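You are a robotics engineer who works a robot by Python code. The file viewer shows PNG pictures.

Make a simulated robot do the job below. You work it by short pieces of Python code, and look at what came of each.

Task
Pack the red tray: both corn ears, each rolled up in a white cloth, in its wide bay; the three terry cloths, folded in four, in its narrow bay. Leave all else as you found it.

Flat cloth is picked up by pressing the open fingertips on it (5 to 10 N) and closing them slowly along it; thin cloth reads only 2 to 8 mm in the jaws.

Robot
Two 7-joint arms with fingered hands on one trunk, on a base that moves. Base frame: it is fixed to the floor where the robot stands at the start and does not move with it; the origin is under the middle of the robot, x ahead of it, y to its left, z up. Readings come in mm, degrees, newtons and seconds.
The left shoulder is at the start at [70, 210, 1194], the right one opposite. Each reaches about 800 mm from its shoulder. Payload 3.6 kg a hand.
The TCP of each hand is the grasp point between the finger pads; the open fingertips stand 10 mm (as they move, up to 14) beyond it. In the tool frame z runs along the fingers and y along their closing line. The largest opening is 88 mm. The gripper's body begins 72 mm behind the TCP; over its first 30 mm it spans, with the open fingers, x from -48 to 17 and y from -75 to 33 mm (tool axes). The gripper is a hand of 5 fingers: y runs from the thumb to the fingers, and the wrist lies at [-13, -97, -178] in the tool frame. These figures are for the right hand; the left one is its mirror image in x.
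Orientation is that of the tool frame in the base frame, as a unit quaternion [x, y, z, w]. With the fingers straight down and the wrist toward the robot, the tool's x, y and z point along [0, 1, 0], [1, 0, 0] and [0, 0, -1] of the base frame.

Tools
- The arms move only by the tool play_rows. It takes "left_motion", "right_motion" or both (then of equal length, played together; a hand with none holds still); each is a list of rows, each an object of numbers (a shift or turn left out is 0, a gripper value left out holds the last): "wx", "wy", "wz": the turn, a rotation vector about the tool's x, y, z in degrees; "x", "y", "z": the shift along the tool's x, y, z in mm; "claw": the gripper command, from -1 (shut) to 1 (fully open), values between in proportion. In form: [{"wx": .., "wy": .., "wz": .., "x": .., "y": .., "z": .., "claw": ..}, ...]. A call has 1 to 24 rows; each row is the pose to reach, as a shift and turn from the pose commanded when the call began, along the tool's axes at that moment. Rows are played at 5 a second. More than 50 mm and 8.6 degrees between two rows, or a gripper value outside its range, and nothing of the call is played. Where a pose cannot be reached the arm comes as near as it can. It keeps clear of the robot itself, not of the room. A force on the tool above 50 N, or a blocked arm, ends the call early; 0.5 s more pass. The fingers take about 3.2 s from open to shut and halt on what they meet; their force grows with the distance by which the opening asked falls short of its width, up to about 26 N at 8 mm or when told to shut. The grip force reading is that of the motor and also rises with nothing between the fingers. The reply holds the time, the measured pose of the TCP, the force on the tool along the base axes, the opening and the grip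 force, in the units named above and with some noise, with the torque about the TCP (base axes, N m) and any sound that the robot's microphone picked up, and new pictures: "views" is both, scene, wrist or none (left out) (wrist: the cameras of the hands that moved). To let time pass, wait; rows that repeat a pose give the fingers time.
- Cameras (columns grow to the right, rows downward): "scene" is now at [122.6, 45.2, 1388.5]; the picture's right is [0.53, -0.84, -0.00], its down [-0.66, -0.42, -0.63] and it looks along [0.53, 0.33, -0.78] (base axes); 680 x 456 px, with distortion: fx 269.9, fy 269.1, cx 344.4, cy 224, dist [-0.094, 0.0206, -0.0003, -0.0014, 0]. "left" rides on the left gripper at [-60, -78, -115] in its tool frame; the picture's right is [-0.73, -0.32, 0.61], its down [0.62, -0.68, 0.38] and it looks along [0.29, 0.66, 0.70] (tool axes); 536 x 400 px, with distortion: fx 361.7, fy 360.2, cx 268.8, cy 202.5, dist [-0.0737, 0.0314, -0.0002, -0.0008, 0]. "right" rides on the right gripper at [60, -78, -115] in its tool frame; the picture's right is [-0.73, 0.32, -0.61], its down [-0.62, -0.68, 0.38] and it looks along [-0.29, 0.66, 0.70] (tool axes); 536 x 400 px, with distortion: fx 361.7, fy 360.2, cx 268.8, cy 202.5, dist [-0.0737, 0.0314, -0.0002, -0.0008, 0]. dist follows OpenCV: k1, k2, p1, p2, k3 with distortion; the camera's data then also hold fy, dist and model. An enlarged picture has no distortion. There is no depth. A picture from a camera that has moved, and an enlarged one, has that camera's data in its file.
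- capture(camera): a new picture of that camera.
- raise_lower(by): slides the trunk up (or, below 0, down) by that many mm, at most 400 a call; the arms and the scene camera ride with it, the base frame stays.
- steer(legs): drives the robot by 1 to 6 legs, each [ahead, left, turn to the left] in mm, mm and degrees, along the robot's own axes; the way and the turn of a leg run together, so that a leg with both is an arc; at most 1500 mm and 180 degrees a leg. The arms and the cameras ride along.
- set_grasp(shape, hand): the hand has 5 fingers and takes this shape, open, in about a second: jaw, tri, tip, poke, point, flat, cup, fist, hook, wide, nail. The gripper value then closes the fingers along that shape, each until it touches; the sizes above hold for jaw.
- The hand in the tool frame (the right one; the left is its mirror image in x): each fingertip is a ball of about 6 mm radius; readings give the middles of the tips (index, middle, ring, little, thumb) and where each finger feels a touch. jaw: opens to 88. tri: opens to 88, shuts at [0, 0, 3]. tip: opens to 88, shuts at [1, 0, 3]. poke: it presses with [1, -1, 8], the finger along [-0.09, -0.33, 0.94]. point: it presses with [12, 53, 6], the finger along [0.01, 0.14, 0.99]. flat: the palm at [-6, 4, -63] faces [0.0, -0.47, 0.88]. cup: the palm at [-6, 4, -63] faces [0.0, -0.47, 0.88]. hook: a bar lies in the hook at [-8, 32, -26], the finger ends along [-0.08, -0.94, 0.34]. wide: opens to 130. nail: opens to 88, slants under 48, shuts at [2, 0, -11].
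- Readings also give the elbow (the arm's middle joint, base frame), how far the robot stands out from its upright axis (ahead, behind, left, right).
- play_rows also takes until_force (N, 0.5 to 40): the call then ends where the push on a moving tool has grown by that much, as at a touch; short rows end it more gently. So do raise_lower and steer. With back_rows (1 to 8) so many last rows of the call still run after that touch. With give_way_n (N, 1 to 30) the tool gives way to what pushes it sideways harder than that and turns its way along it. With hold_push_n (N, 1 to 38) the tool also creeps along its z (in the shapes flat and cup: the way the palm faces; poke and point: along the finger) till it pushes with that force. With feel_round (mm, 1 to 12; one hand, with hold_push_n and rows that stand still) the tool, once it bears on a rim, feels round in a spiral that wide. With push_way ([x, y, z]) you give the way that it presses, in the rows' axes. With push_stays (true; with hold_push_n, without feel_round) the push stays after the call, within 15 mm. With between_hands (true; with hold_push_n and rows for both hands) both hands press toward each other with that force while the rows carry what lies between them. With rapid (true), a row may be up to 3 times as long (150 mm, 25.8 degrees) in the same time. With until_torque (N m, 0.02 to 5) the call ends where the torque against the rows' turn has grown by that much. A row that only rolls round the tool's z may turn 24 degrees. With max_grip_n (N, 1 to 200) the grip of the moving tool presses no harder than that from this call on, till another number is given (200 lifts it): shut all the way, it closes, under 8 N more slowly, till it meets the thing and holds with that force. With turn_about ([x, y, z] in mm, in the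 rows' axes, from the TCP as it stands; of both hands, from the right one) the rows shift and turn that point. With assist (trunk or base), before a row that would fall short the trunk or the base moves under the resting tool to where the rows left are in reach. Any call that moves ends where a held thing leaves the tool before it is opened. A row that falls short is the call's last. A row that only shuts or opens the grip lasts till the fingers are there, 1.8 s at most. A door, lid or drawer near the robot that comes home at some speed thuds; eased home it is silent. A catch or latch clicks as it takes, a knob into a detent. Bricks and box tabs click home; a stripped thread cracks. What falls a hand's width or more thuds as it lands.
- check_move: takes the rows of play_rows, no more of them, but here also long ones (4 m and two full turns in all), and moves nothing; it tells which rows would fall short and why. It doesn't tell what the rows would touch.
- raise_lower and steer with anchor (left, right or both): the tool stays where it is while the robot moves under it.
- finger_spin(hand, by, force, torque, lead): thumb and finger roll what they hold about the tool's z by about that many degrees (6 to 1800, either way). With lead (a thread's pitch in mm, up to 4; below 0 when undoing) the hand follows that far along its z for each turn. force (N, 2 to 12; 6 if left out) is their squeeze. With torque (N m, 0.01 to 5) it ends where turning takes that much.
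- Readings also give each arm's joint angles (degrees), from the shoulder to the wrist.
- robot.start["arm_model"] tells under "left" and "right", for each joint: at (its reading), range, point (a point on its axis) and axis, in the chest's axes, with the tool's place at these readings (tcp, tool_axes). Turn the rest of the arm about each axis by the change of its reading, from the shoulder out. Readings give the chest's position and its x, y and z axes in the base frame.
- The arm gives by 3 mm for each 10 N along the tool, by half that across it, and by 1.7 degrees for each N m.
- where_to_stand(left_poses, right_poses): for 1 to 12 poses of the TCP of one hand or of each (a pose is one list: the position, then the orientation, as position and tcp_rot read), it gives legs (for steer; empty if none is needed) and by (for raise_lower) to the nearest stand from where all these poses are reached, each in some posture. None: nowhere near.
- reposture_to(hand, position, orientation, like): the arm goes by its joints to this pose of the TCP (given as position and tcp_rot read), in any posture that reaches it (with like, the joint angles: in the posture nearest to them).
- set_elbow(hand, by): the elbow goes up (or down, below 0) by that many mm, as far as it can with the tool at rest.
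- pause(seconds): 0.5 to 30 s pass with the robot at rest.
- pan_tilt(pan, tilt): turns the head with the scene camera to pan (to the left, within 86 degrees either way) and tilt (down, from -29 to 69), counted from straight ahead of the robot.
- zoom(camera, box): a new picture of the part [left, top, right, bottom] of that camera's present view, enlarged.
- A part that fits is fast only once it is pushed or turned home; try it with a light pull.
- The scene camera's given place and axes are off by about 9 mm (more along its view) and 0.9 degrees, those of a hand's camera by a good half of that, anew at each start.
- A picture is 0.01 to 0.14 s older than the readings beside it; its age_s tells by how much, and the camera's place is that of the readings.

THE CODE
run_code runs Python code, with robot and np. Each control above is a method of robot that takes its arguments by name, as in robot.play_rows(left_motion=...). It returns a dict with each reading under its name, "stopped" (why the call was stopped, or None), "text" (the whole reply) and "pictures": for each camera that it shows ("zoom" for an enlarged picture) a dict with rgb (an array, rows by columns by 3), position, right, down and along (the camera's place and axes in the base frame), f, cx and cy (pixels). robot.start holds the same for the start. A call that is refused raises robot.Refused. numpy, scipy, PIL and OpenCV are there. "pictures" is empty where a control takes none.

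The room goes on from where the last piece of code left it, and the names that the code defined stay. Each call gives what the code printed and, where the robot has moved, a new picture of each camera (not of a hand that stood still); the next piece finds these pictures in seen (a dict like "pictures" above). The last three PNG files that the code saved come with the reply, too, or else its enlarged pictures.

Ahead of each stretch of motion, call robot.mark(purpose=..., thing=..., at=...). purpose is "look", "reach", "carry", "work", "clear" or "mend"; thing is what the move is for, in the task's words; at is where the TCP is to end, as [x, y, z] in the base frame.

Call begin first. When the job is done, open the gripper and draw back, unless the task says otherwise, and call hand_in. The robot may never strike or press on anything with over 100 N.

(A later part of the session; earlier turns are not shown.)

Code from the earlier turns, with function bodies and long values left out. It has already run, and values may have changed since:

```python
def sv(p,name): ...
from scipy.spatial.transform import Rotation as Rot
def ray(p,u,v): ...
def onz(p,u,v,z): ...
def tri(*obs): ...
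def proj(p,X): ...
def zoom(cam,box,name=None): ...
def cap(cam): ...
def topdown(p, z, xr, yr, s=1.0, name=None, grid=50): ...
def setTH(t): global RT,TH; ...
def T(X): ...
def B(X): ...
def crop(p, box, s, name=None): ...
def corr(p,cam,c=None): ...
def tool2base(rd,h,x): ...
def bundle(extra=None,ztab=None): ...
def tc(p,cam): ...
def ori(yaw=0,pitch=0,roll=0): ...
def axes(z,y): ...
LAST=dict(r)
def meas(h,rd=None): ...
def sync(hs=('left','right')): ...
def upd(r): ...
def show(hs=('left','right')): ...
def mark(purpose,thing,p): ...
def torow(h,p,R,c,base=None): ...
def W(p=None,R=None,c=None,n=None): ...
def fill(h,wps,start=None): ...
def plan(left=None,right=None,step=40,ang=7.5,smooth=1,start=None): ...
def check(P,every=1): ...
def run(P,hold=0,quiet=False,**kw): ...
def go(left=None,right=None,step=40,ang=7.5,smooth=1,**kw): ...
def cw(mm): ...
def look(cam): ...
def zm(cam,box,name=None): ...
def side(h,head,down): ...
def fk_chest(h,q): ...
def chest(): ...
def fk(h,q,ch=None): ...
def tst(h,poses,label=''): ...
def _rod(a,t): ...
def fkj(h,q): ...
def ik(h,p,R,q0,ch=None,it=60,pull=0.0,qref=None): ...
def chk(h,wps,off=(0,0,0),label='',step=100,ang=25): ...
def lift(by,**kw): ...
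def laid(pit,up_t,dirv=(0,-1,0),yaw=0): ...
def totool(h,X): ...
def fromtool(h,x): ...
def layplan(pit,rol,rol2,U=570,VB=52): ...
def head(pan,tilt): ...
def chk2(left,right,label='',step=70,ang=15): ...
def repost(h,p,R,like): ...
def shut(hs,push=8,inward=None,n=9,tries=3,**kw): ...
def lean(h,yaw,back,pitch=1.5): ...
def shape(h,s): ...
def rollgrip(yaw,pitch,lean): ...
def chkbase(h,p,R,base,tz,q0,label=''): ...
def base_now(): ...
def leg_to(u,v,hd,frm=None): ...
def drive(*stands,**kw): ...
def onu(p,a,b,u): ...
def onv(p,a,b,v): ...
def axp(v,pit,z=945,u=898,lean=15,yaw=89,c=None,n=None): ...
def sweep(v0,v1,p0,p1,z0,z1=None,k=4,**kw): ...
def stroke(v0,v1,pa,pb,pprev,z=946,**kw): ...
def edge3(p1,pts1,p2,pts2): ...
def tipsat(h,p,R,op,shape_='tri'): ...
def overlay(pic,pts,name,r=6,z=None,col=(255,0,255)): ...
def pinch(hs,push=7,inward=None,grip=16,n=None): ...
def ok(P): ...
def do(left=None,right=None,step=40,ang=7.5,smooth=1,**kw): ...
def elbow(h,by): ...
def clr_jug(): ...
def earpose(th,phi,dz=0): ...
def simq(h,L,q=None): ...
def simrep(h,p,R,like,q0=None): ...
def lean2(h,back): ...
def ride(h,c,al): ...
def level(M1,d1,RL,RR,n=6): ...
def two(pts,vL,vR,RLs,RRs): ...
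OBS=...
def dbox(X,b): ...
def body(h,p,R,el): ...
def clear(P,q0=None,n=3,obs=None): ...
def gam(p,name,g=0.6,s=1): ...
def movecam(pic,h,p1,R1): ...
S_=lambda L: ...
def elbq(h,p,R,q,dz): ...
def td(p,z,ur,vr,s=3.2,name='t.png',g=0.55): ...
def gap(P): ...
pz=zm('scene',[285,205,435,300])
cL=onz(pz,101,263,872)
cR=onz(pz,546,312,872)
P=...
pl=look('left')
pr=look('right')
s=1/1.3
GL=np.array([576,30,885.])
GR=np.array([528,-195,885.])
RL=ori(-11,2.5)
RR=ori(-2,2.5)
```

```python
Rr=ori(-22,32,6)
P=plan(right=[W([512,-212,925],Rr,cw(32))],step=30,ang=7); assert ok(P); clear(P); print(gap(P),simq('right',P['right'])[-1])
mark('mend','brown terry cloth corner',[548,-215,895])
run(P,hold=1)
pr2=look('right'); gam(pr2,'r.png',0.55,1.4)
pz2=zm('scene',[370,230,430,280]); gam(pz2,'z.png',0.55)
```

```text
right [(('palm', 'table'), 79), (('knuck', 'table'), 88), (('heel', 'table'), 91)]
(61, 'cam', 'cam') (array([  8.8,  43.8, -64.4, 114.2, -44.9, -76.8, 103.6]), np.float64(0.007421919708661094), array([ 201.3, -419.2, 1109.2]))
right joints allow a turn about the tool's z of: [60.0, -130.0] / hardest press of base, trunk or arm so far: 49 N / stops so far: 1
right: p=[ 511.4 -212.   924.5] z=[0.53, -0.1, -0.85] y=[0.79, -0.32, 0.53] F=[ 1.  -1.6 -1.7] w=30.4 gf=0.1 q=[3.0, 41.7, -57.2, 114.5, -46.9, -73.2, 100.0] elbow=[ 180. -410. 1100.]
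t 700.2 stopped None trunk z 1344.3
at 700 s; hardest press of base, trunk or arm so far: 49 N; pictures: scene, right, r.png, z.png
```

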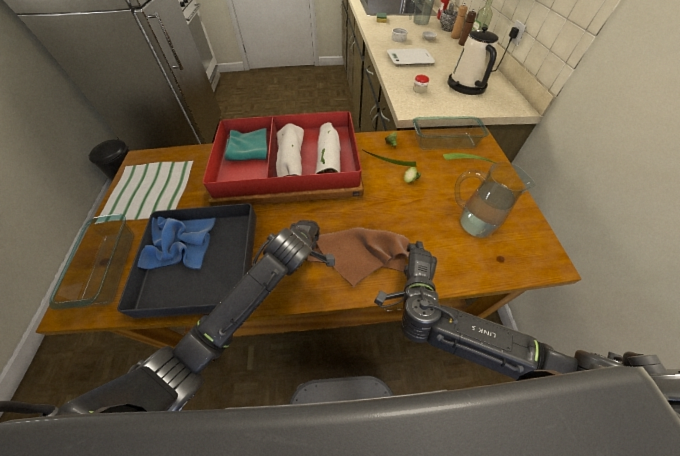

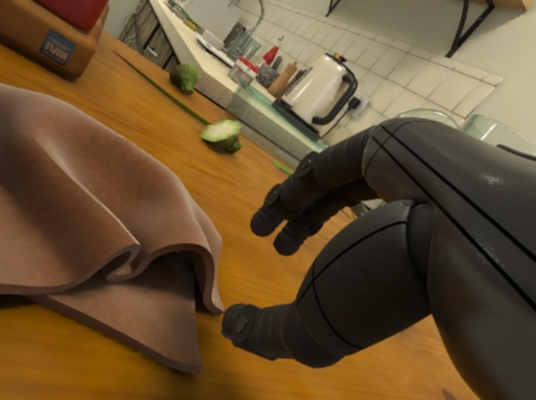

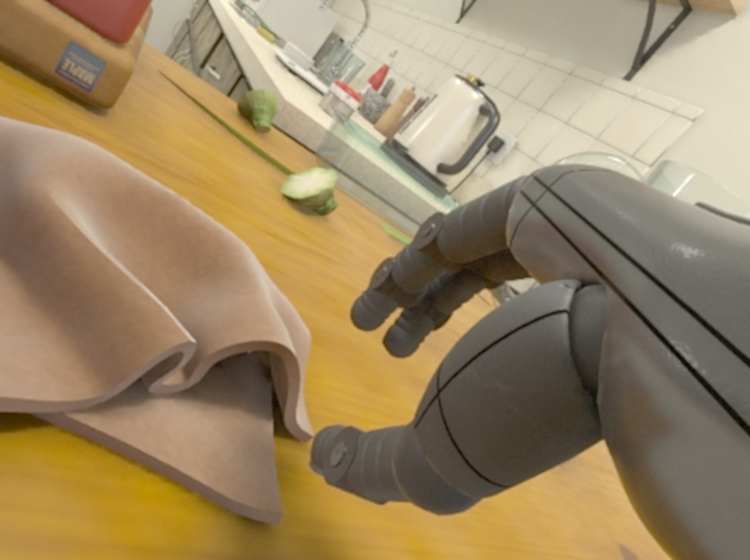

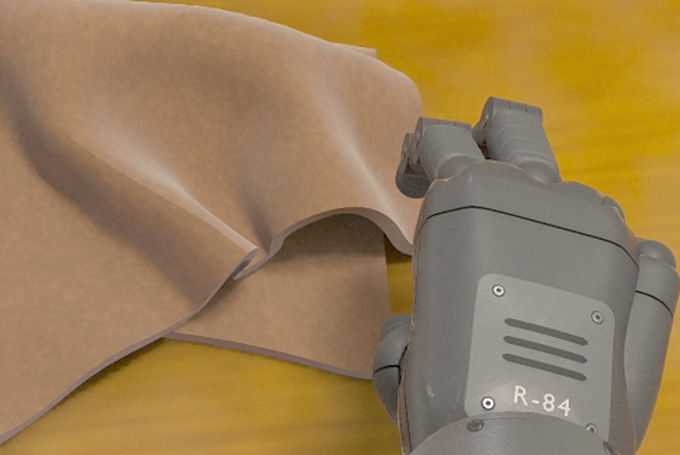

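```python
s=1/1.4
print(edge3(pz2,[(283,236),(310,220),(350,211),(378,217),(395,238),(410,251)],pr2,[(a*s,b*s) for a,b in [(190,385),(205,362),(235,348),(265,345),(288,355),(293,385),(291,420),(305,438)]]))
print('corner',onz(pr2,310*s,437*s,872),onz(pz,570,252,872))
```

```text
[(array([ 535. , -180.6,  897.3]), 0.0), (array([ 535.8, -187.5,  905. ]), 0.0), (array([ 536.4, -199.2,  907.5]), 0.0), (array([ 538.6, -209.7,  898.3]), 0.0), (array([ 536.3, -216.1,  888.5]), 0.1), (array([ 534.6, -221.5,  882.4]), 0.1)]
corner [ 543.1 -237.7  872. ] [ 537.3 -235.3  872. ]
at 700 s; hardest press of base, trunk or arm so far: 49 N; pictures: none, as the robot has not moved
```

```python
Rr=ori(0,35)*Rot.from_euler('z',28,degrees=True); G=np.array([554,-215,893.])
P=plan(right=[W(G+[-28,0,12],Rr,cw(28),n=3),W(G+[-13,0,1],n=2),W(G,n=2)],step=25); assert ok(P); clear(P); print(gap(P),simq('right',P['right'])[-1])
run(P,hold=1)
gam(look('right'),'r0.png',0.55)
r=shut(['right'],0,n=8,max_grip_n=16)
gam(look('right'),'r.png',0.55)
```

```text
right [(('palm', 'table'), 43), (('knuck', 'table'), 49), (('heel', 'table'), 53)]
(77, 'cam', 'cam') (array([  5.8,  36.2, -54.5, 101.3, -48. , -65.5, 114.1]), np.float64(2.256215814650303e-05), array([ 195.6, -387.6, 1085.7]))
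right joints allow a turn about the tool's z of: [70.0, -290.0] / hardest press of base, trunk or arm so far: 49 N / stops so far: 1
right: p=[ 553.2 -214.9  893.1] z=[0.57, -0.0, -0.82] y=[0.72, -0.47, 0.51] F=[ 0.2 -2.1 -0.7] w=27.4 gf=0.0 q=[4.1, 35.6, -52.5, 101.7, -48.9, -64.6, 112.8] elbow=[ 188.2 -384.3 1083. ]
t 702.0 stopped None trunk z 1344.2
shut: None [('right', 0.0, 15.6)]
right: p=[ 553.3 -215.2  892.9] z=[0.57, -0.0, -0.82] y=[0.72, -0.47, 0.51] F=[ 0.8 -1.7 -1.3] w=0.0 gf=15.6 q=[4.2, 35.6, -52.5, 101.7, -48.8, -64.6, 112.8] elbow=[ 188.2 -384.3 1083. ]
t 705.1 stopped None trunk z 1344.2
at 705 s; hardest press of base, trunk or arm so far: 49 N; pictures: scene, right, r0.png, r.png
```

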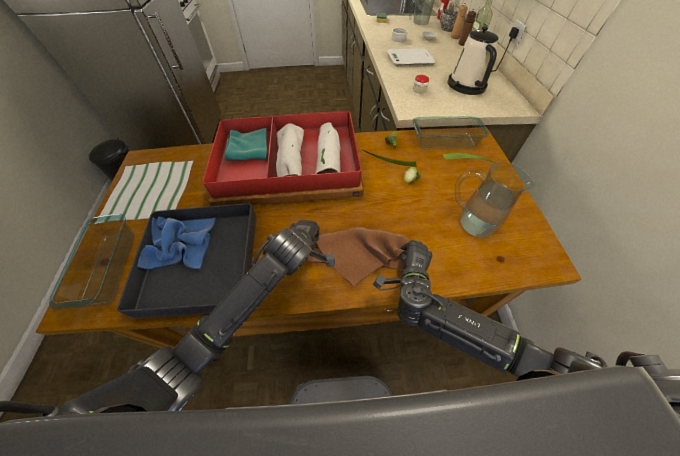

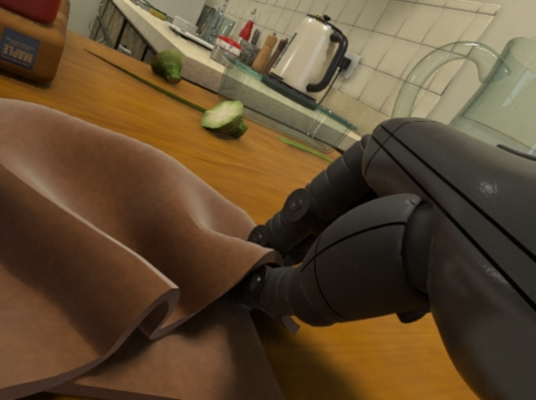

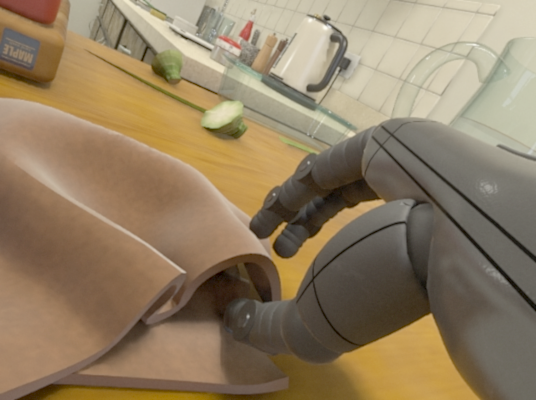

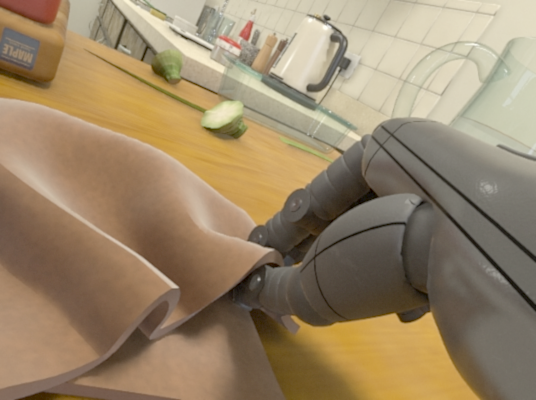

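```python
P=plan([W([560,15,945],ori(-12,8)),W([505,-40,935],ori(-15,7),cw(28))],[W([545,-222,940],ori(5,28,8)),W([525,-240,1010],ori(12,22,10))],step=22); assert ok(P); clear(P); print(gap(P),simq('right',P['right'])[-1])
run(P,hold=1)
pl=look('left'); gam(pl,'l.png',0.6,1.4)
pz=zm('scene',[285,205,435,300]); gam(pz,'z.png',0.6)
```

```text
left [(('knuck', 'table'), 103), (('palm', 'table'), 109), (('fore0.4', 'bin'), 122)]
right [(('palm', 'table'), 53), (('knuck', 'table'), 60), (('heel', 'table'), 64)]
(83, 'cam', 'cam') (array([ 21.4,  74.6, -60.8, 126. , -10.5, -30.5,  88.8]), np.float64(0.006153437377875376), array([ 203.4, -514.4, 1250.3]))
left joints allow a turn about the tool's z of: [240.0, -30.0] / right joints allow a turn about the tool's z of: [50.0, -300.0] / hardest press of base, trunk or arm so far: 49 N / stops so far: 1
left: p=[505.  -39.  931.5] z=[0.12, -0.04, -0.99] y=[0.96, -0.26, 0.12] F=[ 0.2 -0.4 -0.2] w=25.9 gf=0.1 q=[8.5, 11.7, -50.5, 109.6, -13.1, -70.8, 40.3] elbow=[ 219.  236. 1046.]
right: p=[ 524.4 -240.2 1009.8] z=[0.33, 0.25, -0.91] y=[0.91, 0.19, 0.37] F=[ 2.4 -1.6 -1.9] w=0.0 gf=15.9 q=[20.3, 74.6, -59.9, 126.4, -10.9, -30.9, 88.8] elbow=[ 201.1 -513.4 1251. ]
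t 710.7 stopped None trunk z 1344.6
at 711 s; hardest press of base, trunk or arm so far: 49 N; pictures: scene, right, left, l.png, z.png
```

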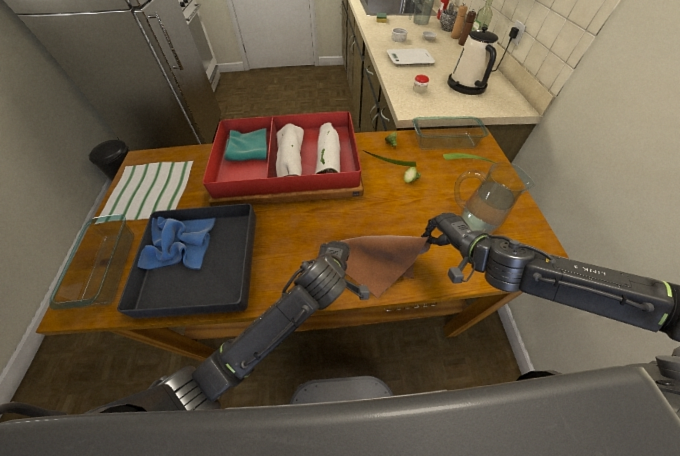

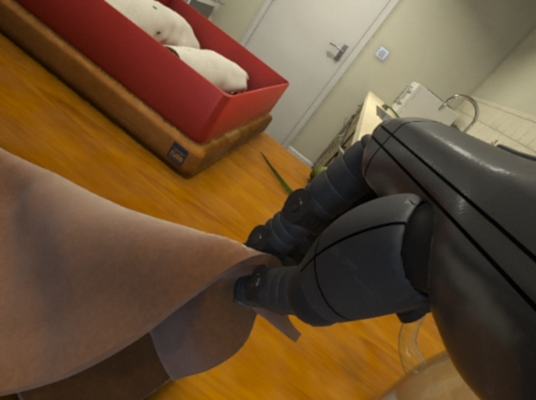

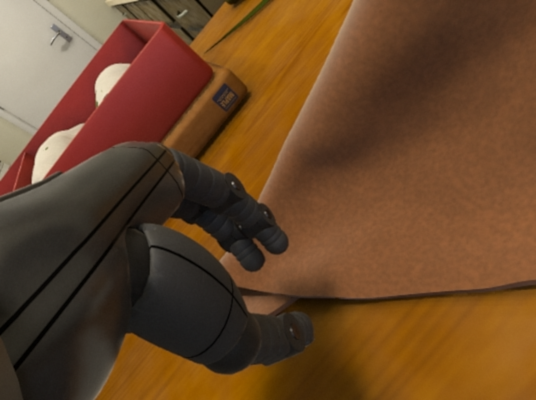

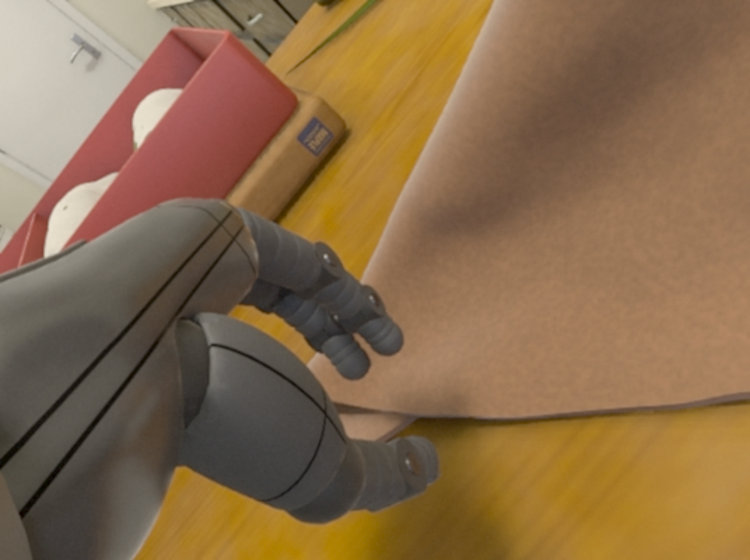

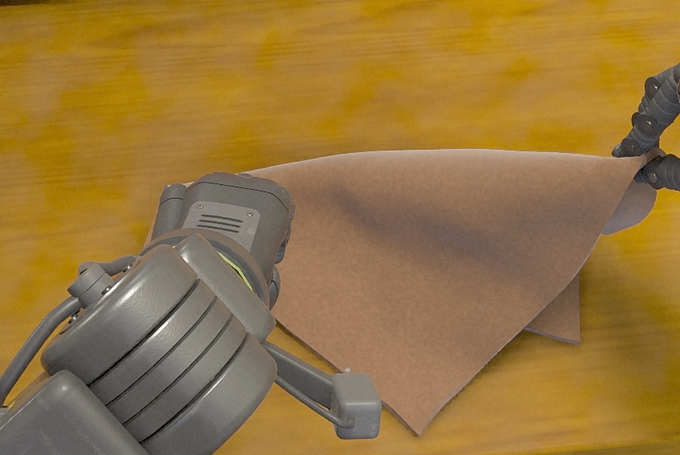

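```python
c=onz(pz,420,433,872); e1=onz(pz,350,378,872)-c; e2=onz(pz,470,382,875)-c; e1/=np.linalg.norm(e1); e2/=np.linalg.norm(e2)
print(c,e1.round(2),e2.round(2),'lower',onz(pz,525,329,872),onz(pz,580,343,872),onz(pl,415/1.4,420/1.4,872))
b=(e1+e2); b[2]=0; b/=np.linalg.norm(b); print(np.degrees(np.arctan2(b[1],b[0])))
for yw in (-5,-20,-35):
    G=c+36*b; G[2]=885
    P=plan(left=[W(G+[0,15,45],ori(yw,8),cw(30)),W(G,ori(yw,3.5))],step=30); print(yw,ok(P),gap(P),simq('left',P['left'])[-1])
```

```text
[ 432.3 -126.2  872. ] [0.7 0.7 0. ] [ 0.6 -0.8  0.1] lower [ 489.4 -197.5  872. ] [ 478.2 -227.8  872. ] [537.2 -24.5 872. ]
-2.916981247803158
-5 True (45, 'cam', 'cam') (array([  5.9,  -5.8, -56.4,  89.9, -30.7, -73.2,  54.9]), np.float64(0.001736340249414842), array([ 203.1,  139.2, 1045.4]))
-20 True (66, 'cam', 'cam') (array([  8.9,   0.1, -58.2,  93.6, -18.8, -67. ,  43. ]), np.float64(0.0015610897847886157), array([ 219. ,  170. , 1044.2]))
-35 True (89, 'cam', 'cam') (array([ 13.5,   5.4, -60.3,  95.2,  -5. , -61.1,  30.6]), np.float64(0.00151002051019781), array([ 242.2,  197.9, 1049. ]))
at 711 s; hardest press of base, trunk or arm so far: 49 N; pictures: scene
```

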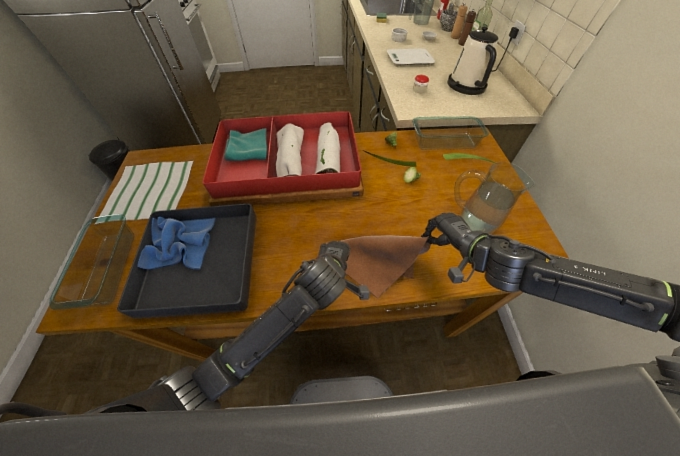

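```python
G=c+35*b; G[2]=885.5; Rg=ori(-10,3.5)
P=plan(left=[W(G+[0,15,40],ori(-10,7),cw(28)),W(G+[0,0,12],Rg),W(G,n=2)],step=30); assert ok(P)
mark('mend','brown terry cloth corner',G)
run(P,quiet=True)
r=go(left=[W(n=5)],hold_push_n=7,quiet=True); print(LAST.get('left_touch'))
gam(look('left'),'l0.png',0.6)
r=shut(['left'],7,n=7,max_grip_n=16)
gam(look('left'),'l.png',0.6)
```

```text
left joints allow a turn about the tool's z of: [170.0, -10.0] / hardest press of base, trunk or arm so far: 49 N / stops so far: 1
left resync 2.0 0.3
left_mean force: [-0.59, -0.59, 5.88] / right_mean force: [2.44, -0.46, -1.55] / left joints allow a turn about the tool's z of: [170.0, -10.0] / hardest press of base, trunk or arm so far: 49 N / stops so far: 1
[None, None, None, None, [-3.3, -23.0, 9.4]]
shut: None [('left', 0.0, 15.9)]
left: p=[ 466.6 -127.7  882.7] z=[0.06, -0.02, -1.0] y=[0.98, -0.17, 0.06] F=[-1.3  0.5  7. ] w=0.0 gf=15.9 q=[9.2, -1.9, -60.3, 91.4, -25.1, -72.1, 54.6] elbow=[ 218.8  160.4 1045. ]
t 717.3 stopped None trunk z 1344.4
at 717 s; hardest press of base, trunk or arm so far: 49 N; pictures: scene, left, l0.png, l.png
```

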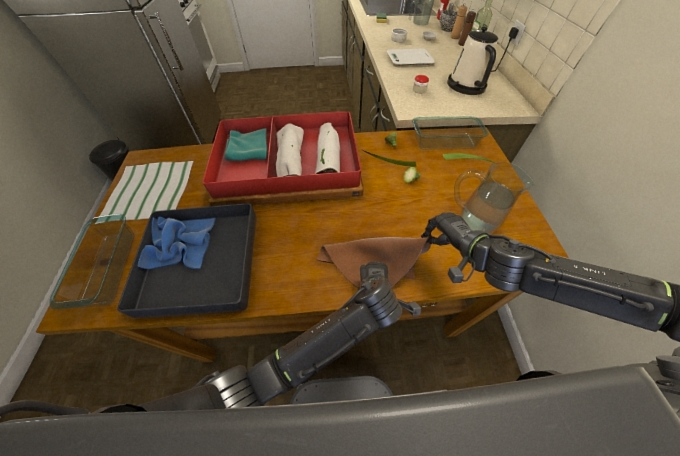

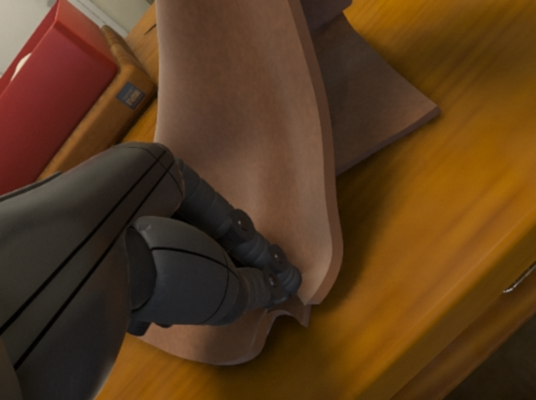

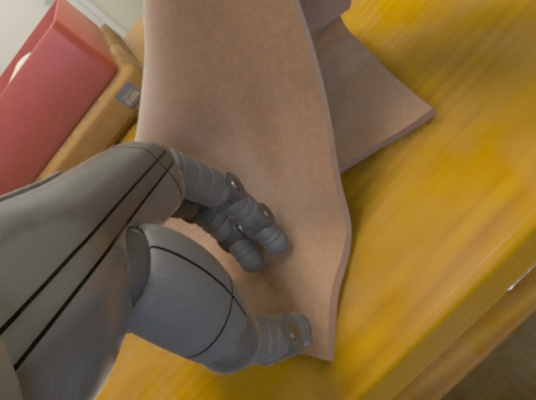

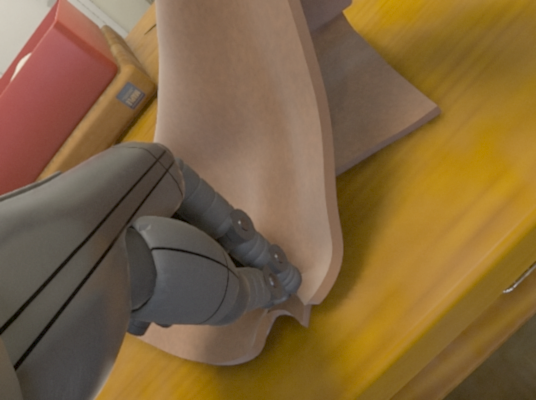

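```python
import inspect
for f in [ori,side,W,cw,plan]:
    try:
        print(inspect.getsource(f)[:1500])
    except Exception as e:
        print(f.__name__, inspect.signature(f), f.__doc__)
show()
pl=look('left'); gam(pl,'l.png',0.6,1.6)
ps=zm('scene',[260,195,410,295]); gam(ps,'s.png',0.6)
pr=look('right'); gam(pr,'r.png',0.6,1.6)
print([l for l in LAST['text'].split('\n')])
```

```text
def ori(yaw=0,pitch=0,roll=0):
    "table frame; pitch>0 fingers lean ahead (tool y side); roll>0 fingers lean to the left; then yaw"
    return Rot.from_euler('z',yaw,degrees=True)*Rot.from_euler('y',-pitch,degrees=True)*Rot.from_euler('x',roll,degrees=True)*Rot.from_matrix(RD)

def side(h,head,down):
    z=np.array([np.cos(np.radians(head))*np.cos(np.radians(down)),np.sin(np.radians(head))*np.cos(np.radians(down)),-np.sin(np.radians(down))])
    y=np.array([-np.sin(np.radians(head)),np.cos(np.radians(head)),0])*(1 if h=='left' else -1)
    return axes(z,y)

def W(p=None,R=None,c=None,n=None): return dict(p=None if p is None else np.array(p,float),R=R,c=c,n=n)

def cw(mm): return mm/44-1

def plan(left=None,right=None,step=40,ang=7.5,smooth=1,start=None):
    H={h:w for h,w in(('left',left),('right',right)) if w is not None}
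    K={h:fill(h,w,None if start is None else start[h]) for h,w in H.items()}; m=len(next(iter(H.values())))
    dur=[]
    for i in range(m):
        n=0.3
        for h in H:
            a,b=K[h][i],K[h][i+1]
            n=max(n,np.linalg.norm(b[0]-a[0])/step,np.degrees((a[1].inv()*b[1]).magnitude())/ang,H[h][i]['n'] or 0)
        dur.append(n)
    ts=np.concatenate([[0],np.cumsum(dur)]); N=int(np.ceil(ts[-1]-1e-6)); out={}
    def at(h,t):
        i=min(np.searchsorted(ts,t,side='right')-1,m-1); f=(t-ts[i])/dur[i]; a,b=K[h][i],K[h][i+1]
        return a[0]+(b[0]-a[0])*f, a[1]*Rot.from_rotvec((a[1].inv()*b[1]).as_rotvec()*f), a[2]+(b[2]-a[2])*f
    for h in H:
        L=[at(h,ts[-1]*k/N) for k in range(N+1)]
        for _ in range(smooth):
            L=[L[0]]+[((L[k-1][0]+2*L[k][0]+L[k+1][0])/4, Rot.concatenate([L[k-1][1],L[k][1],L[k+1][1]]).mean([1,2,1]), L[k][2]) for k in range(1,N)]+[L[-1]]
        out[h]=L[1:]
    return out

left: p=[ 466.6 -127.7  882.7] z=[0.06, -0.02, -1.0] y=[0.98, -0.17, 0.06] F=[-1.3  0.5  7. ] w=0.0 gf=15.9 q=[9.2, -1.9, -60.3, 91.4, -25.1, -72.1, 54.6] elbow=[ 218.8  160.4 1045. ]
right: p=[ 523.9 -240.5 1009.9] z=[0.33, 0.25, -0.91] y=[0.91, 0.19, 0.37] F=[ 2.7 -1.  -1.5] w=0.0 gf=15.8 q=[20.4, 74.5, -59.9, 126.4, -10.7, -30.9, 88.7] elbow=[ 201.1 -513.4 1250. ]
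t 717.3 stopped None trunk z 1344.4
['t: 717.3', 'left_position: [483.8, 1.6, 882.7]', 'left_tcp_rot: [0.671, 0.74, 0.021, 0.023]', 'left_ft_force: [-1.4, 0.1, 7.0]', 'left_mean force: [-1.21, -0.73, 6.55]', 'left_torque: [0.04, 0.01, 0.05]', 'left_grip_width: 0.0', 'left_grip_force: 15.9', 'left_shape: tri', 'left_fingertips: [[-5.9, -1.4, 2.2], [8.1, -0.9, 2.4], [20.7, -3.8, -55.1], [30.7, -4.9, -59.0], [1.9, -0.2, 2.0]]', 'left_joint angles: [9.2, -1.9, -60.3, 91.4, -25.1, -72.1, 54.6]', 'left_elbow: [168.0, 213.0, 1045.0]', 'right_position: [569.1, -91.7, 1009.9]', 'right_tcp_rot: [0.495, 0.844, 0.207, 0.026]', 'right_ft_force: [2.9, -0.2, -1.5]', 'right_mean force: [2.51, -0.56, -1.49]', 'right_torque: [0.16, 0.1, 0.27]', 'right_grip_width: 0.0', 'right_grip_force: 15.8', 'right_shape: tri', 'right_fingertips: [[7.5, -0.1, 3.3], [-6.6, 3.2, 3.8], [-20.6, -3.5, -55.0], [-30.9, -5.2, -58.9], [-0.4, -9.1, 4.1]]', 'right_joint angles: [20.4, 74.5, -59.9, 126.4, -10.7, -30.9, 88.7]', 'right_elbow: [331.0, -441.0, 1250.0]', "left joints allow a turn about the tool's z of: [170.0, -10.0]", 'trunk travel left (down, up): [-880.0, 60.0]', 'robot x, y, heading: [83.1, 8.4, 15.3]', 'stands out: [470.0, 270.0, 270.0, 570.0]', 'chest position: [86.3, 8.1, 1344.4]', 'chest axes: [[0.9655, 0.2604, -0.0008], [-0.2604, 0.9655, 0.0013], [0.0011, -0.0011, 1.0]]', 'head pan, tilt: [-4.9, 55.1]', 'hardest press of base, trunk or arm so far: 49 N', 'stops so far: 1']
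at 717 s; hardest press of base, trunk or arm so far: 49 N; pictures: l.png, s.png, r.png
```

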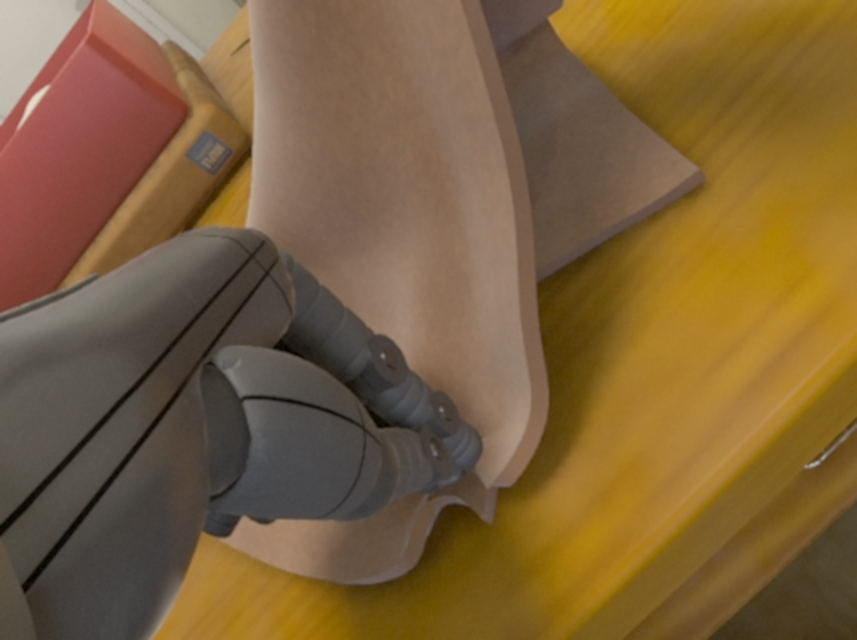

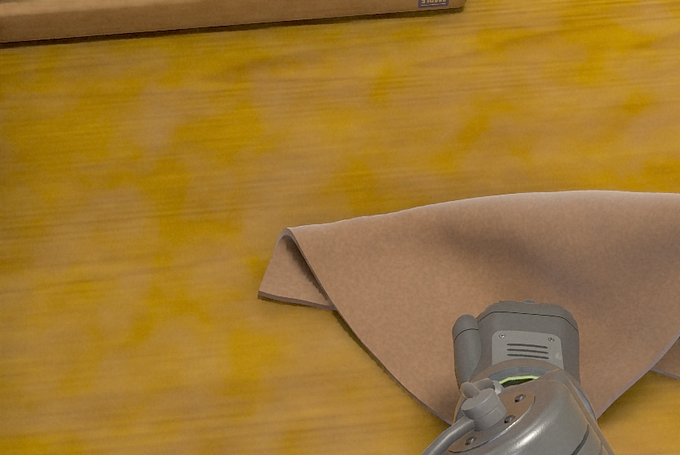

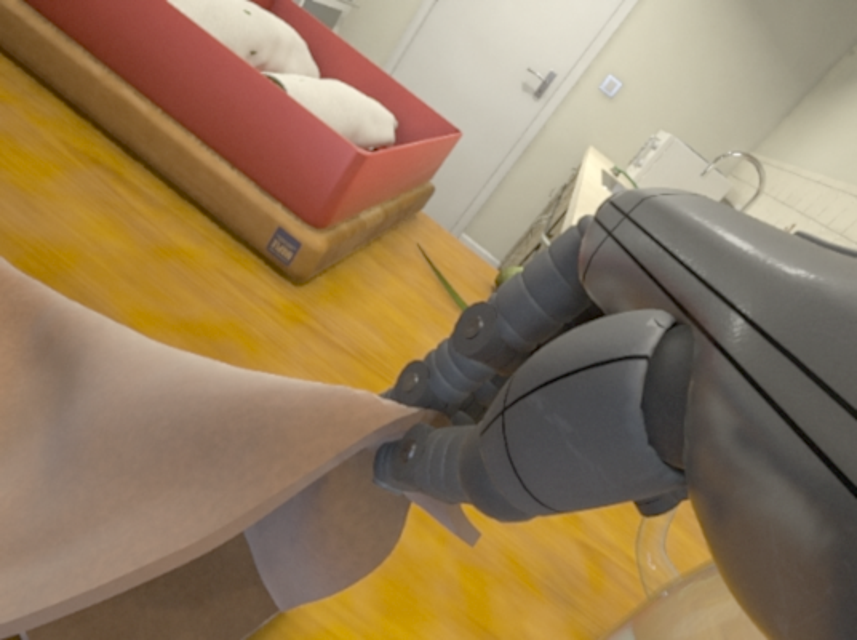

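```python
mark('work','brown terry cloth',[475,-120,930])
P=plan(left=[W([470,-126,900],ori(-10,6)),W([478,-118,930],ori(-10,12))],step=14)
clear(P); print(gap(P)); assert ok(P)
run(P,hold=1)
print([l for l in LAST['text'].split('\n') if 'fingertips' in l])
pl=look('left'); gam(pl,'l.png',0.6,1.6)
ps=zm('scene',[260,195,450,325]); gam(ps,'s.png',0.6)
```

```text
left [(('knuck', 'table'), 67), (('palm', 'table'), 74), (('heel', 'table'), 107)]
(47, 'cam', 'cam')
left joints allow a turn about the tool's z of: [200.0, -20.0] / hardest press of base, trunk or arm so far: 49 N / stops so far: 1
left: p=[ 478.  -117.6  927.4] z=[0.2, -0.04, -0.98] y=[0.96, -0.17, 0.2] F=[-0.  -1.1  0.1] w=0.0 gf=3.3 q=[8.4, 1.1, -61.1, 100.4, -30.9, -73.2, 54.4] elbow=[ 214.8  176.  1043. ]
t 718.9 stopped None trunk z 1344.4
['left_fingertips: [[-8.2, 2.1, 3.1], [7.6, 1.7, 4.2], [21.1, -5.6, -50.1], [30.9, -5.8, -55.1], [-0.7, -1.6, 0.7]]', 'right_fingertips: [[7.5, -0.1, 3.3], [-6.6, 3.2, 3.8], [-20.6, -3.5, -55.0], [-30.9, -5.2, -58.9], [-0.4, -9.1, 4.1]]']
at 719 s; hardest press of base, trunk or arm so far: 49 N; pictures: scene, left, l.png, s.png
```

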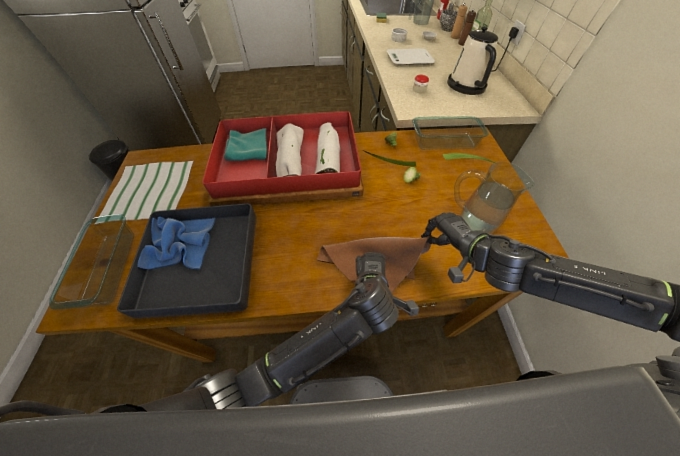

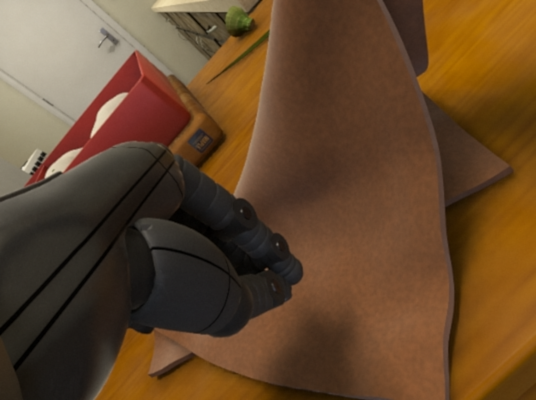

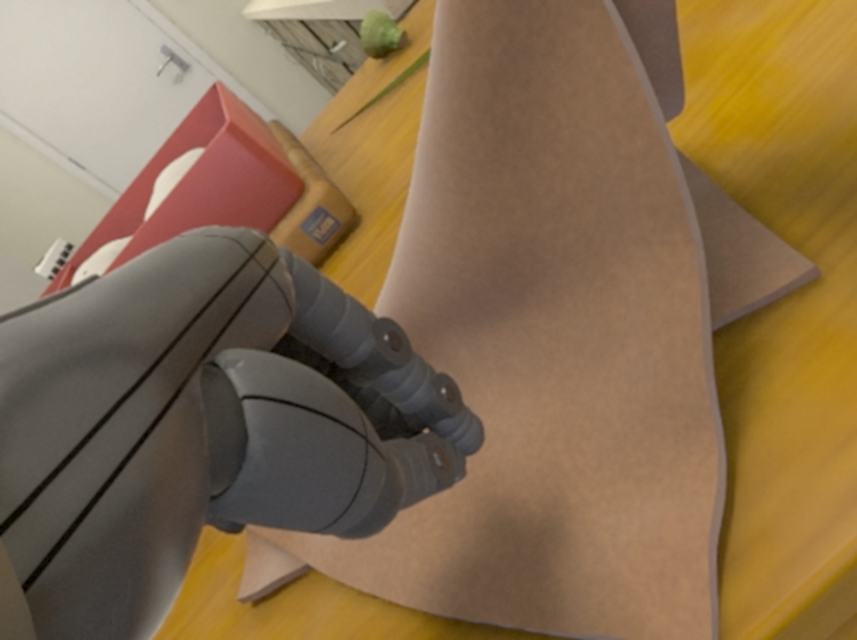

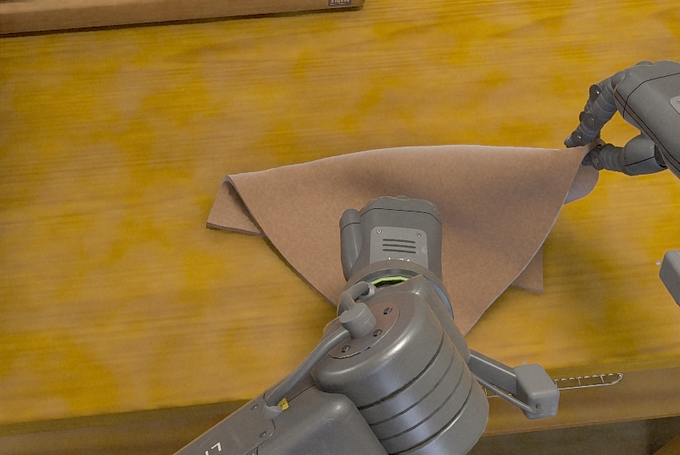

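```python
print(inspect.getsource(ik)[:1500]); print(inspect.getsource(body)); print(OBS)
print([ (j['range']) for j in robot.start['arm_model']['right']['joints']] if 'joints' in robot.start['arm_model']['right'] else robot.start['arm_model']['right'])
for pos in ([620,-40,1265],[620,-100,1265]):
  for yaw,pit,rol in [(0,50,0),(-15,60,0),(-30,50,0),(-15,50,-20),(0,50,-30),(0,60,-40),(-10,45,-30),(10,50,-45)]:
    R=ori(yaw,pit,rol); M=R.as_matrix(); d=(M[:,2]+M[:,0])/2**.5
    P=plan(right=[W(pos,R)])
    S=simq('right',P['right'])
    print(pos,(yaw,pit,rol),'diag',d.round(2),'head',round(np.degrees(np.arctan2(d[1],d[0]))),'q',S[-1][0].round(0),'err',np.round(max(np.max(s[1]) for s in S),1))
```

```text
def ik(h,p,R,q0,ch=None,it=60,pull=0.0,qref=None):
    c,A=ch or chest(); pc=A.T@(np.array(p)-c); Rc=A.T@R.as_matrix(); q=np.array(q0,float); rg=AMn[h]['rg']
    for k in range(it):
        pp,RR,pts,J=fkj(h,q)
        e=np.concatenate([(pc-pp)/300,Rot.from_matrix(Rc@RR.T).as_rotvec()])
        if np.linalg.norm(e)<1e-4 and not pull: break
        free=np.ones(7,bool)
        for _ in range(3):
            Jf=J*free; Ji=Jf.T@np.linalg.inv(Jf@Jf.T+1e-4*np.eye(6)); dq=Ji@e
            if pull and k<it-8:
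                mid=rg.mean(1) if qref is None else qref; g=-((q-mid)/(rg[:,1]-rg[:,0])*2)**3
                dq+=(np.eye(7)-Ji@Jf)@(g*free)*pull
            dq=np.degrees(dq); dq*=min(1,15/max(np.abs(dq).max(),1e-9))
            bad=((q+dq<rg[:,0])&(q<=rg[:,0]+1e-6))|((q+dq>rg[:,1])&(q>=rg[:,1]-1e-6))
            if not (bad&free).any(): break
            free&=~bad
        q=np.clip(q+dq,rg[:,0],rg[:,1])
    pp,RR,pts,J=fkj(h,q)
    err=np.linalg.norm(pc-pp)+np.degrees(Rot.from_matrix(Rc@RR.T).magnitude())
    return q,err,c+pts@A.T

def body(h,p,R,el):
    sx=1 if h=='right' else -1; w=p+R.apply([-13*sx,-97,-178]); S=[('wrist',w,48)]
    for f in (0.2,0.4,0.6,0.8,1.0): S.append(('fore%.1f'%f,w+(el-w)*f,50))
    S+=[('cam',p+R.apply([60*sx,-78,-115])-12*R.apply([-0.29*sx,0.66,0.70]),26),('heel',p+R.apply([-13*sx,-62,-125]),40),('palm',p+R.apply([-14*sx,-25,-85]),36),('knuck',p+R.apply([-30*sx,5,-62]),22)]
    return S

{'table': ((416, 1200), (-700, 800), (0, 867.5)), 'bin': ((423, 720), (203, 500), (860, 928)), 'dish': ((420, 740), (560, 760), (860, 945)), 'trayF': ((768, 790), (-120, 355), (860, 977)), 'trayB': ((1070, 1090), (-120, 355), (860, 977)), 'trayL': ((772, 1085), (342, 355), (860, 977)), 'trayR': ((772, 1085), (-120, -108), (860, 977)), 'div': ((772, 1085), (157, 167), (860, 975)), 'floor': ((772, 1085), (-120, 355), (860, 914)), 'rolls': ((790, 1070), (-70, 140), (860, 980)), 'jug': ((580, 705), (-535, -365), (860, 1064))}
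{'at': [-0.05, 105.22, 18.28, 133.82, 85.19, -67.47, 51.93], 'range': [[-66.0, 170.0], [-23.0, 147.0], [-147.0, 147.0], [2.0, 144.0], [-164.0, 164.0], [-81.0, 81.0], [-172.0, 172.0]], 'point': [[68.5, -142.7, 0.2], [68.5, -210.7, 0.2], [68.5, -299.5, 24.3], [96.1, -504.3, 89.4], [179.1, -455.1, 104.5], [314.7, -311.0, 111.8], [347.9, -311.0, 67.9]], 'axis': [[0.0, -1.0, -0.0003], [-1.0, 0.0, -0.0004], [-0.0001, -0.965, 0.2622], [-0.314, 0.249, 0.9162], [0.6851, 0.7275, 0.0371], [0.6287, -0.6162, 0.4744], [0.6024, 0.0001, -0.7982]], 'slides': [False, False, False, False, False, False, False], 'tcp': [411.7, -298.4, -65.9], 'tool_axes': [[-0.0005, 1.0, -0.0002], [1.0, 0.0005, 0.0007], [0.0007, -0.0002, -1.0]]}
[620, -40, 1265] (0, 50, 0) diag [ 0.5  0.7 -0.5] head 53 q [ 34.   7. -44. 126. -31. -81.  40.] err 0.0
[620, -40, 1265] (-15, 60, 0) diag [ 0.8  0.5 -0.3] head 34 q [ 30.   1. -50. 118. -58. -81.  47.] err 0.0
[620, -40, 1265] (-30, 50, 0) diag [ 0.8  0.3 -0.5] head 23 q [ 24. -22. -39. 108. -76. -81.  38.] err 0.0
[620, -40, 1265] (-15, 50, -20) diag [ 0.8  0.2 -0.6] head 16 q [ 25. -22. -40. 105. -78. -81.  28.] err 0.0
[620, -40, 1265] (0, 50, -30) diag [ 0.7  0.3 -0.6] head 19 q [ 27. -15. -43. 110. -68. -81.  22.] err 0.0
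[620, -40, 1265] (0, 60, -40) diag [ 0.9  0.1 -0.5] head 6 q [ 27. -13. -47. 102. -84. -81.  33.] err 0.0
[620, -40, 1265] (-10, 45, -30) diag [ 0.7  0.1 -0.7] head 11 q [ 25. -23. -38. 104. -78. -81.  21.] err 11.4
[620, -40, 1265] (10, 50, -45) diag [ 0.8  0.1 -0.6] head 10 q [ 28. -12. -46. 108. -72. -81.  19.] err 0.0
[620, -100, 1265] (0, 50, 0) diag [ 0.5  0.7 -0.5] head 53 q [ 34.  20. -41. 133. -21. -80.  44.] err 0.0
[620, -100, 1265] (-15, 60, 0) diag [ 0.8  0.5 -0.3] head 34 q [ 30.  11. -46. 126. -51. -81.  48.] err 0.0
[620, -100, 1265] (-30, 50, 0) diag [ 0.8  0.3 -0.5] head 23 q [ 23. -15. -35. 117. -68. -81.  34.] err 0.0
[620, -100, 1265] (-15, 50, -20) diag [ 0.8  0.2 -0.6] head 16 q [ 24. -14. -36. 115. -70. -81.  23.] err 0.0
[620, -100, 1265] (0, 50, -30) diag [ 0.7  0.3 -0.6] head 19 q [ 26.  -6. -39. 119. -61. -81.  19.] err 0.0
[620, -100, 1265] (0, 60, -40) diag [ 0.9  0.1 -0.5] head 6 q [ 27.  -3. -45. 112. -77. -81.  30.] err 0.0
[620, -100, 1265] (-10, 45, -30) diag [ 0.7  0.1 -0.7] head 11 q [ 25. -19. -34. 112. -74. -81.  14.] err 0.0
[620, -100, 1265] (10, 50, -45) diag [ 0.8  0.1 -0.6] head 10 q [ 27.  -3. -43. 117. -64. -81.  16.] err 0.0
at 719 s; hardest press of base, trunk or arm so far: 49 N; pictures: none, as the robot has not moved
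```

```python
res=[]
for pos in ([660,-100,1250],[660,-160,1250],[660,-220,1250]):
  for yaw,pit,rol in [(-15,55,0),(-15,50,-20),(0,50,-30),(0,55,-40),(10,50,-45),(15,55,-50),(-10,35,-30),(0,40,-40)]:
    R=ori(yaw,pit,rol); M=R.as_matrix(); d=(M[:,2]+M[:,0])/2**.5
    P=plan(right=[W(pos,R)])
    S=simq('right',P['right'])
    print(pos,(yaw,pit,rol),'dz',d[2].round(2),'head',round(np.degrees(np.arctan2(d[1],d[0]))),'q',S[-1][0].round(0),'err',np.round(max(np.max(s[1]) for s in S),1))
for pos in ([600,-60,1010],[600,-130,1010]):
  for hd,dn in [(-60,20),(-40,20),(-20,20),(0,20),(-20,35),(0,35)]:
    P=plan(left=[W([500,40,1000],ori(-25,25,-20)),W(pos,side('left',hd,dn))]); S=simq('left',P['left'])
    print('L',pos,hd,dn,S[-1][0].round(0),np.round(max(np.max(s[1]) for s in S),1))
```

```text
[660, -100, 1250] (-15, 55, 0) dz -0.41 head 36 q [ 35.  12. -45. 118. -43. -81.  51.] err 0.0
[660, -100, 1250] (-15, 50, -20) dz -0.58 head 16 q [ 30. -10. -35. 106. -66. -81.  30.] err 0.0
[660, -100, 1250] (0, 50, -30) dz -0.62 head 19 q [ 32.  -2. -40. 111. -56. -81.  27.] err 0.0
[660, -100, 1250] (0, 55, -40) dz -0.57 head 6 q [ 32.  -4. -43. 104. -70. -81.  31.] err 0.0
[660, -100, 1250] (10, 50, -45) dz -0.64 head 10 q [ 33.   1. -44. 109. -60. -81.  24.] err 0.0
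[660, -100, 1250] (15, 55, -50) dz -0.57 head 9 q [ 35.   6. -49. 108. -62. -81.  31.] err 0.0
[660, -100, 1250] (-10, 35, -30) dz -0.79 head 15 q [ 30. -23. -25. 102. -67. -81.  10.] err 4.8
[660, -100, 1250] (0, 40, -40) dz -0.76 head 8 q [ 30. -15. -33. 104. -65. -81.  11.] err 0.0
[660, -160, 1250] (-15, 55, 0) dz -0.41 head 36 q [ 36.  25. -44. 123. -34. -81.  56.] err 0.0
[660, -160, 1250] (-15, 50, -20) dz -0.58 head 16 q [ 29.  -1. -32. 114. -57. -81.  28.] err 0.0
[660, -160, 1250] (0, 50, -30) dz -0.62 head 19 q [ 31.   9. -37. 118. -48. -81.  27.] err 0.0
[660, -160, 1250] (0, 55, -40) dz -0.57 head 6 q [ 31.   6. -40. 111. -62. -81.  30.] err 0.0
[660, -160, 1250] (10, 50, -45) dz -0.64 head 10 q [ 32.  12. -41. 116. -52. -81.  25.] err 0.0
[660, -160, 1250] (15, 55, -50) dz -0.57 head 9 q [ 35.  17. -47. 115. -55. -81.  33.] err 0.0
[660, -160, 1250] (-10, 35, -30) dz -0.79 head 15 q [ 135.   -1. -147.  110.   61.  -81.  118.] err 0.0
[660, -160, 1250] (0, 40, -40) dz -0.76 head 8 q [ 30.  -6. -29. 112. -57. -81.   8.] err 0.0
[660, -220, 1250] (-15, 55, 0) dz -0.41 head 36 q [ 42.  43. -50. 127. -24. -81.  69.] err 0.0
[660, -220, 1250] (-15, 50, -20) dz -0.58 head 16 q [ 29.   9. -28. 119. -48. -81.  29.] err 0.0
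[660, -220, 1250] (0, 50, -30) dz -0.62 head 19 q [ 31.  21. -34. 122. -38. -81.  31.] err 0.0
[660, -220, 1250] (0, 55, -40) dz -0.57 head 6 q [ 31.  18. -37. 117. -54. -81.  33.] err 0.0
[660, -220, 1250] (10, 50, -45) dz -0.64 head 10 q [ 33.  24. -39. 121. -43. -81.  29.] err 0.0
[660, -220, 1250] (15, 55, -50) dz -0.57 head 9 q [ 35.  30. -47. 120. -47. -81.  38.] err 0.0
[660, -220, 1250] (-10, 35, -30) dz -0.79 head 15 q [ 135.   13. -147.  114.   51.  -81.  113.] err 8.3
[660, -220, 1250] (0, 40, -40) dz -0.76 head 8 q [ 29.   3. -25. 117. -48. -81.   7.] err 0.0
L [600, -60, 1010] -60 20 [ -4.  -6. -22. 101.  -7. -25.  77.] 0.0
L [600, -60, 1010] -40 20 [-11. -23. -20.  98. -60. -24. 114.] 0.0
L [600, -60, 1010] -20 20 [ -5. -23. -30.  87. -89. -52. 149.] 0.0
L [600, -60, 1010] 0 20 [  8. -23. -39.  71. -86. -81. 163.] 7.5
L [600, -60, 1010] -20 35 [ -0. -23. -33.  90. -72. -65. 127.] 0.0
L [600, -60, 1010] 0 35 [  7. -23. -36.  79. -76. -81. 145.] 22.7
L [600, -130, 1010] -60 20 [ -4. -19. -23.  93. -19. -22.  77.] 0.0
L [600, -130, 1010] -40 20 [ -5. -23. -30.  86. -77. -34. 135.] 0.0
L [600, -130, 1010] -20 20 [  7. -23. -44.  71. -83. -68. 158.] 0.0
L [600, -130, 1010] 0 20 [ 12. -23. -46.  66. -81. -81. 167.] 39.5
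L [600, -130, 1010] -20 35 [ 13. -23. -46.  74. -66. -79. 140.] 0.0
L [600, -130, 1010] 0 35 [ 11. -23. -42.  72. -71. -81. 151.] 50.7
at 719 s; hardest press of base, trunk or arm so far: 49 N; pictures: none, as the robot has not moved
```

```python
pl=look('left'); pr=look('right'); ps=zm('scene',[300,215,450,315])
gam(ps,'s.png',0.6)
td(pl,872,(400,640),(-260,60),s=3)
for u,v in [(448,395),(449,340),(451,290),(446,220),(440,160)]: print(onz(pl,u,v,872))
for u,v in [(330,396),(260,382),(195,357)]: print('side',onz(pl,u,v,872))
```

```text
[ 422.3 -137.5  872. ]
[ 437.5 -152.2  872. ]
[ 452.8 -167.9  872. ]
[ 480.8 -191.7  872. ]
[ 511.6 -217.   872. ]
side [453.8 -92.8 872. ]
side [486.9 -58.4 872. ]
side [539.2 -14.1 872. ]
at 719 s; hardest press of base, trunk or arm so far: 49 N; pictures: s.png, t.png
```

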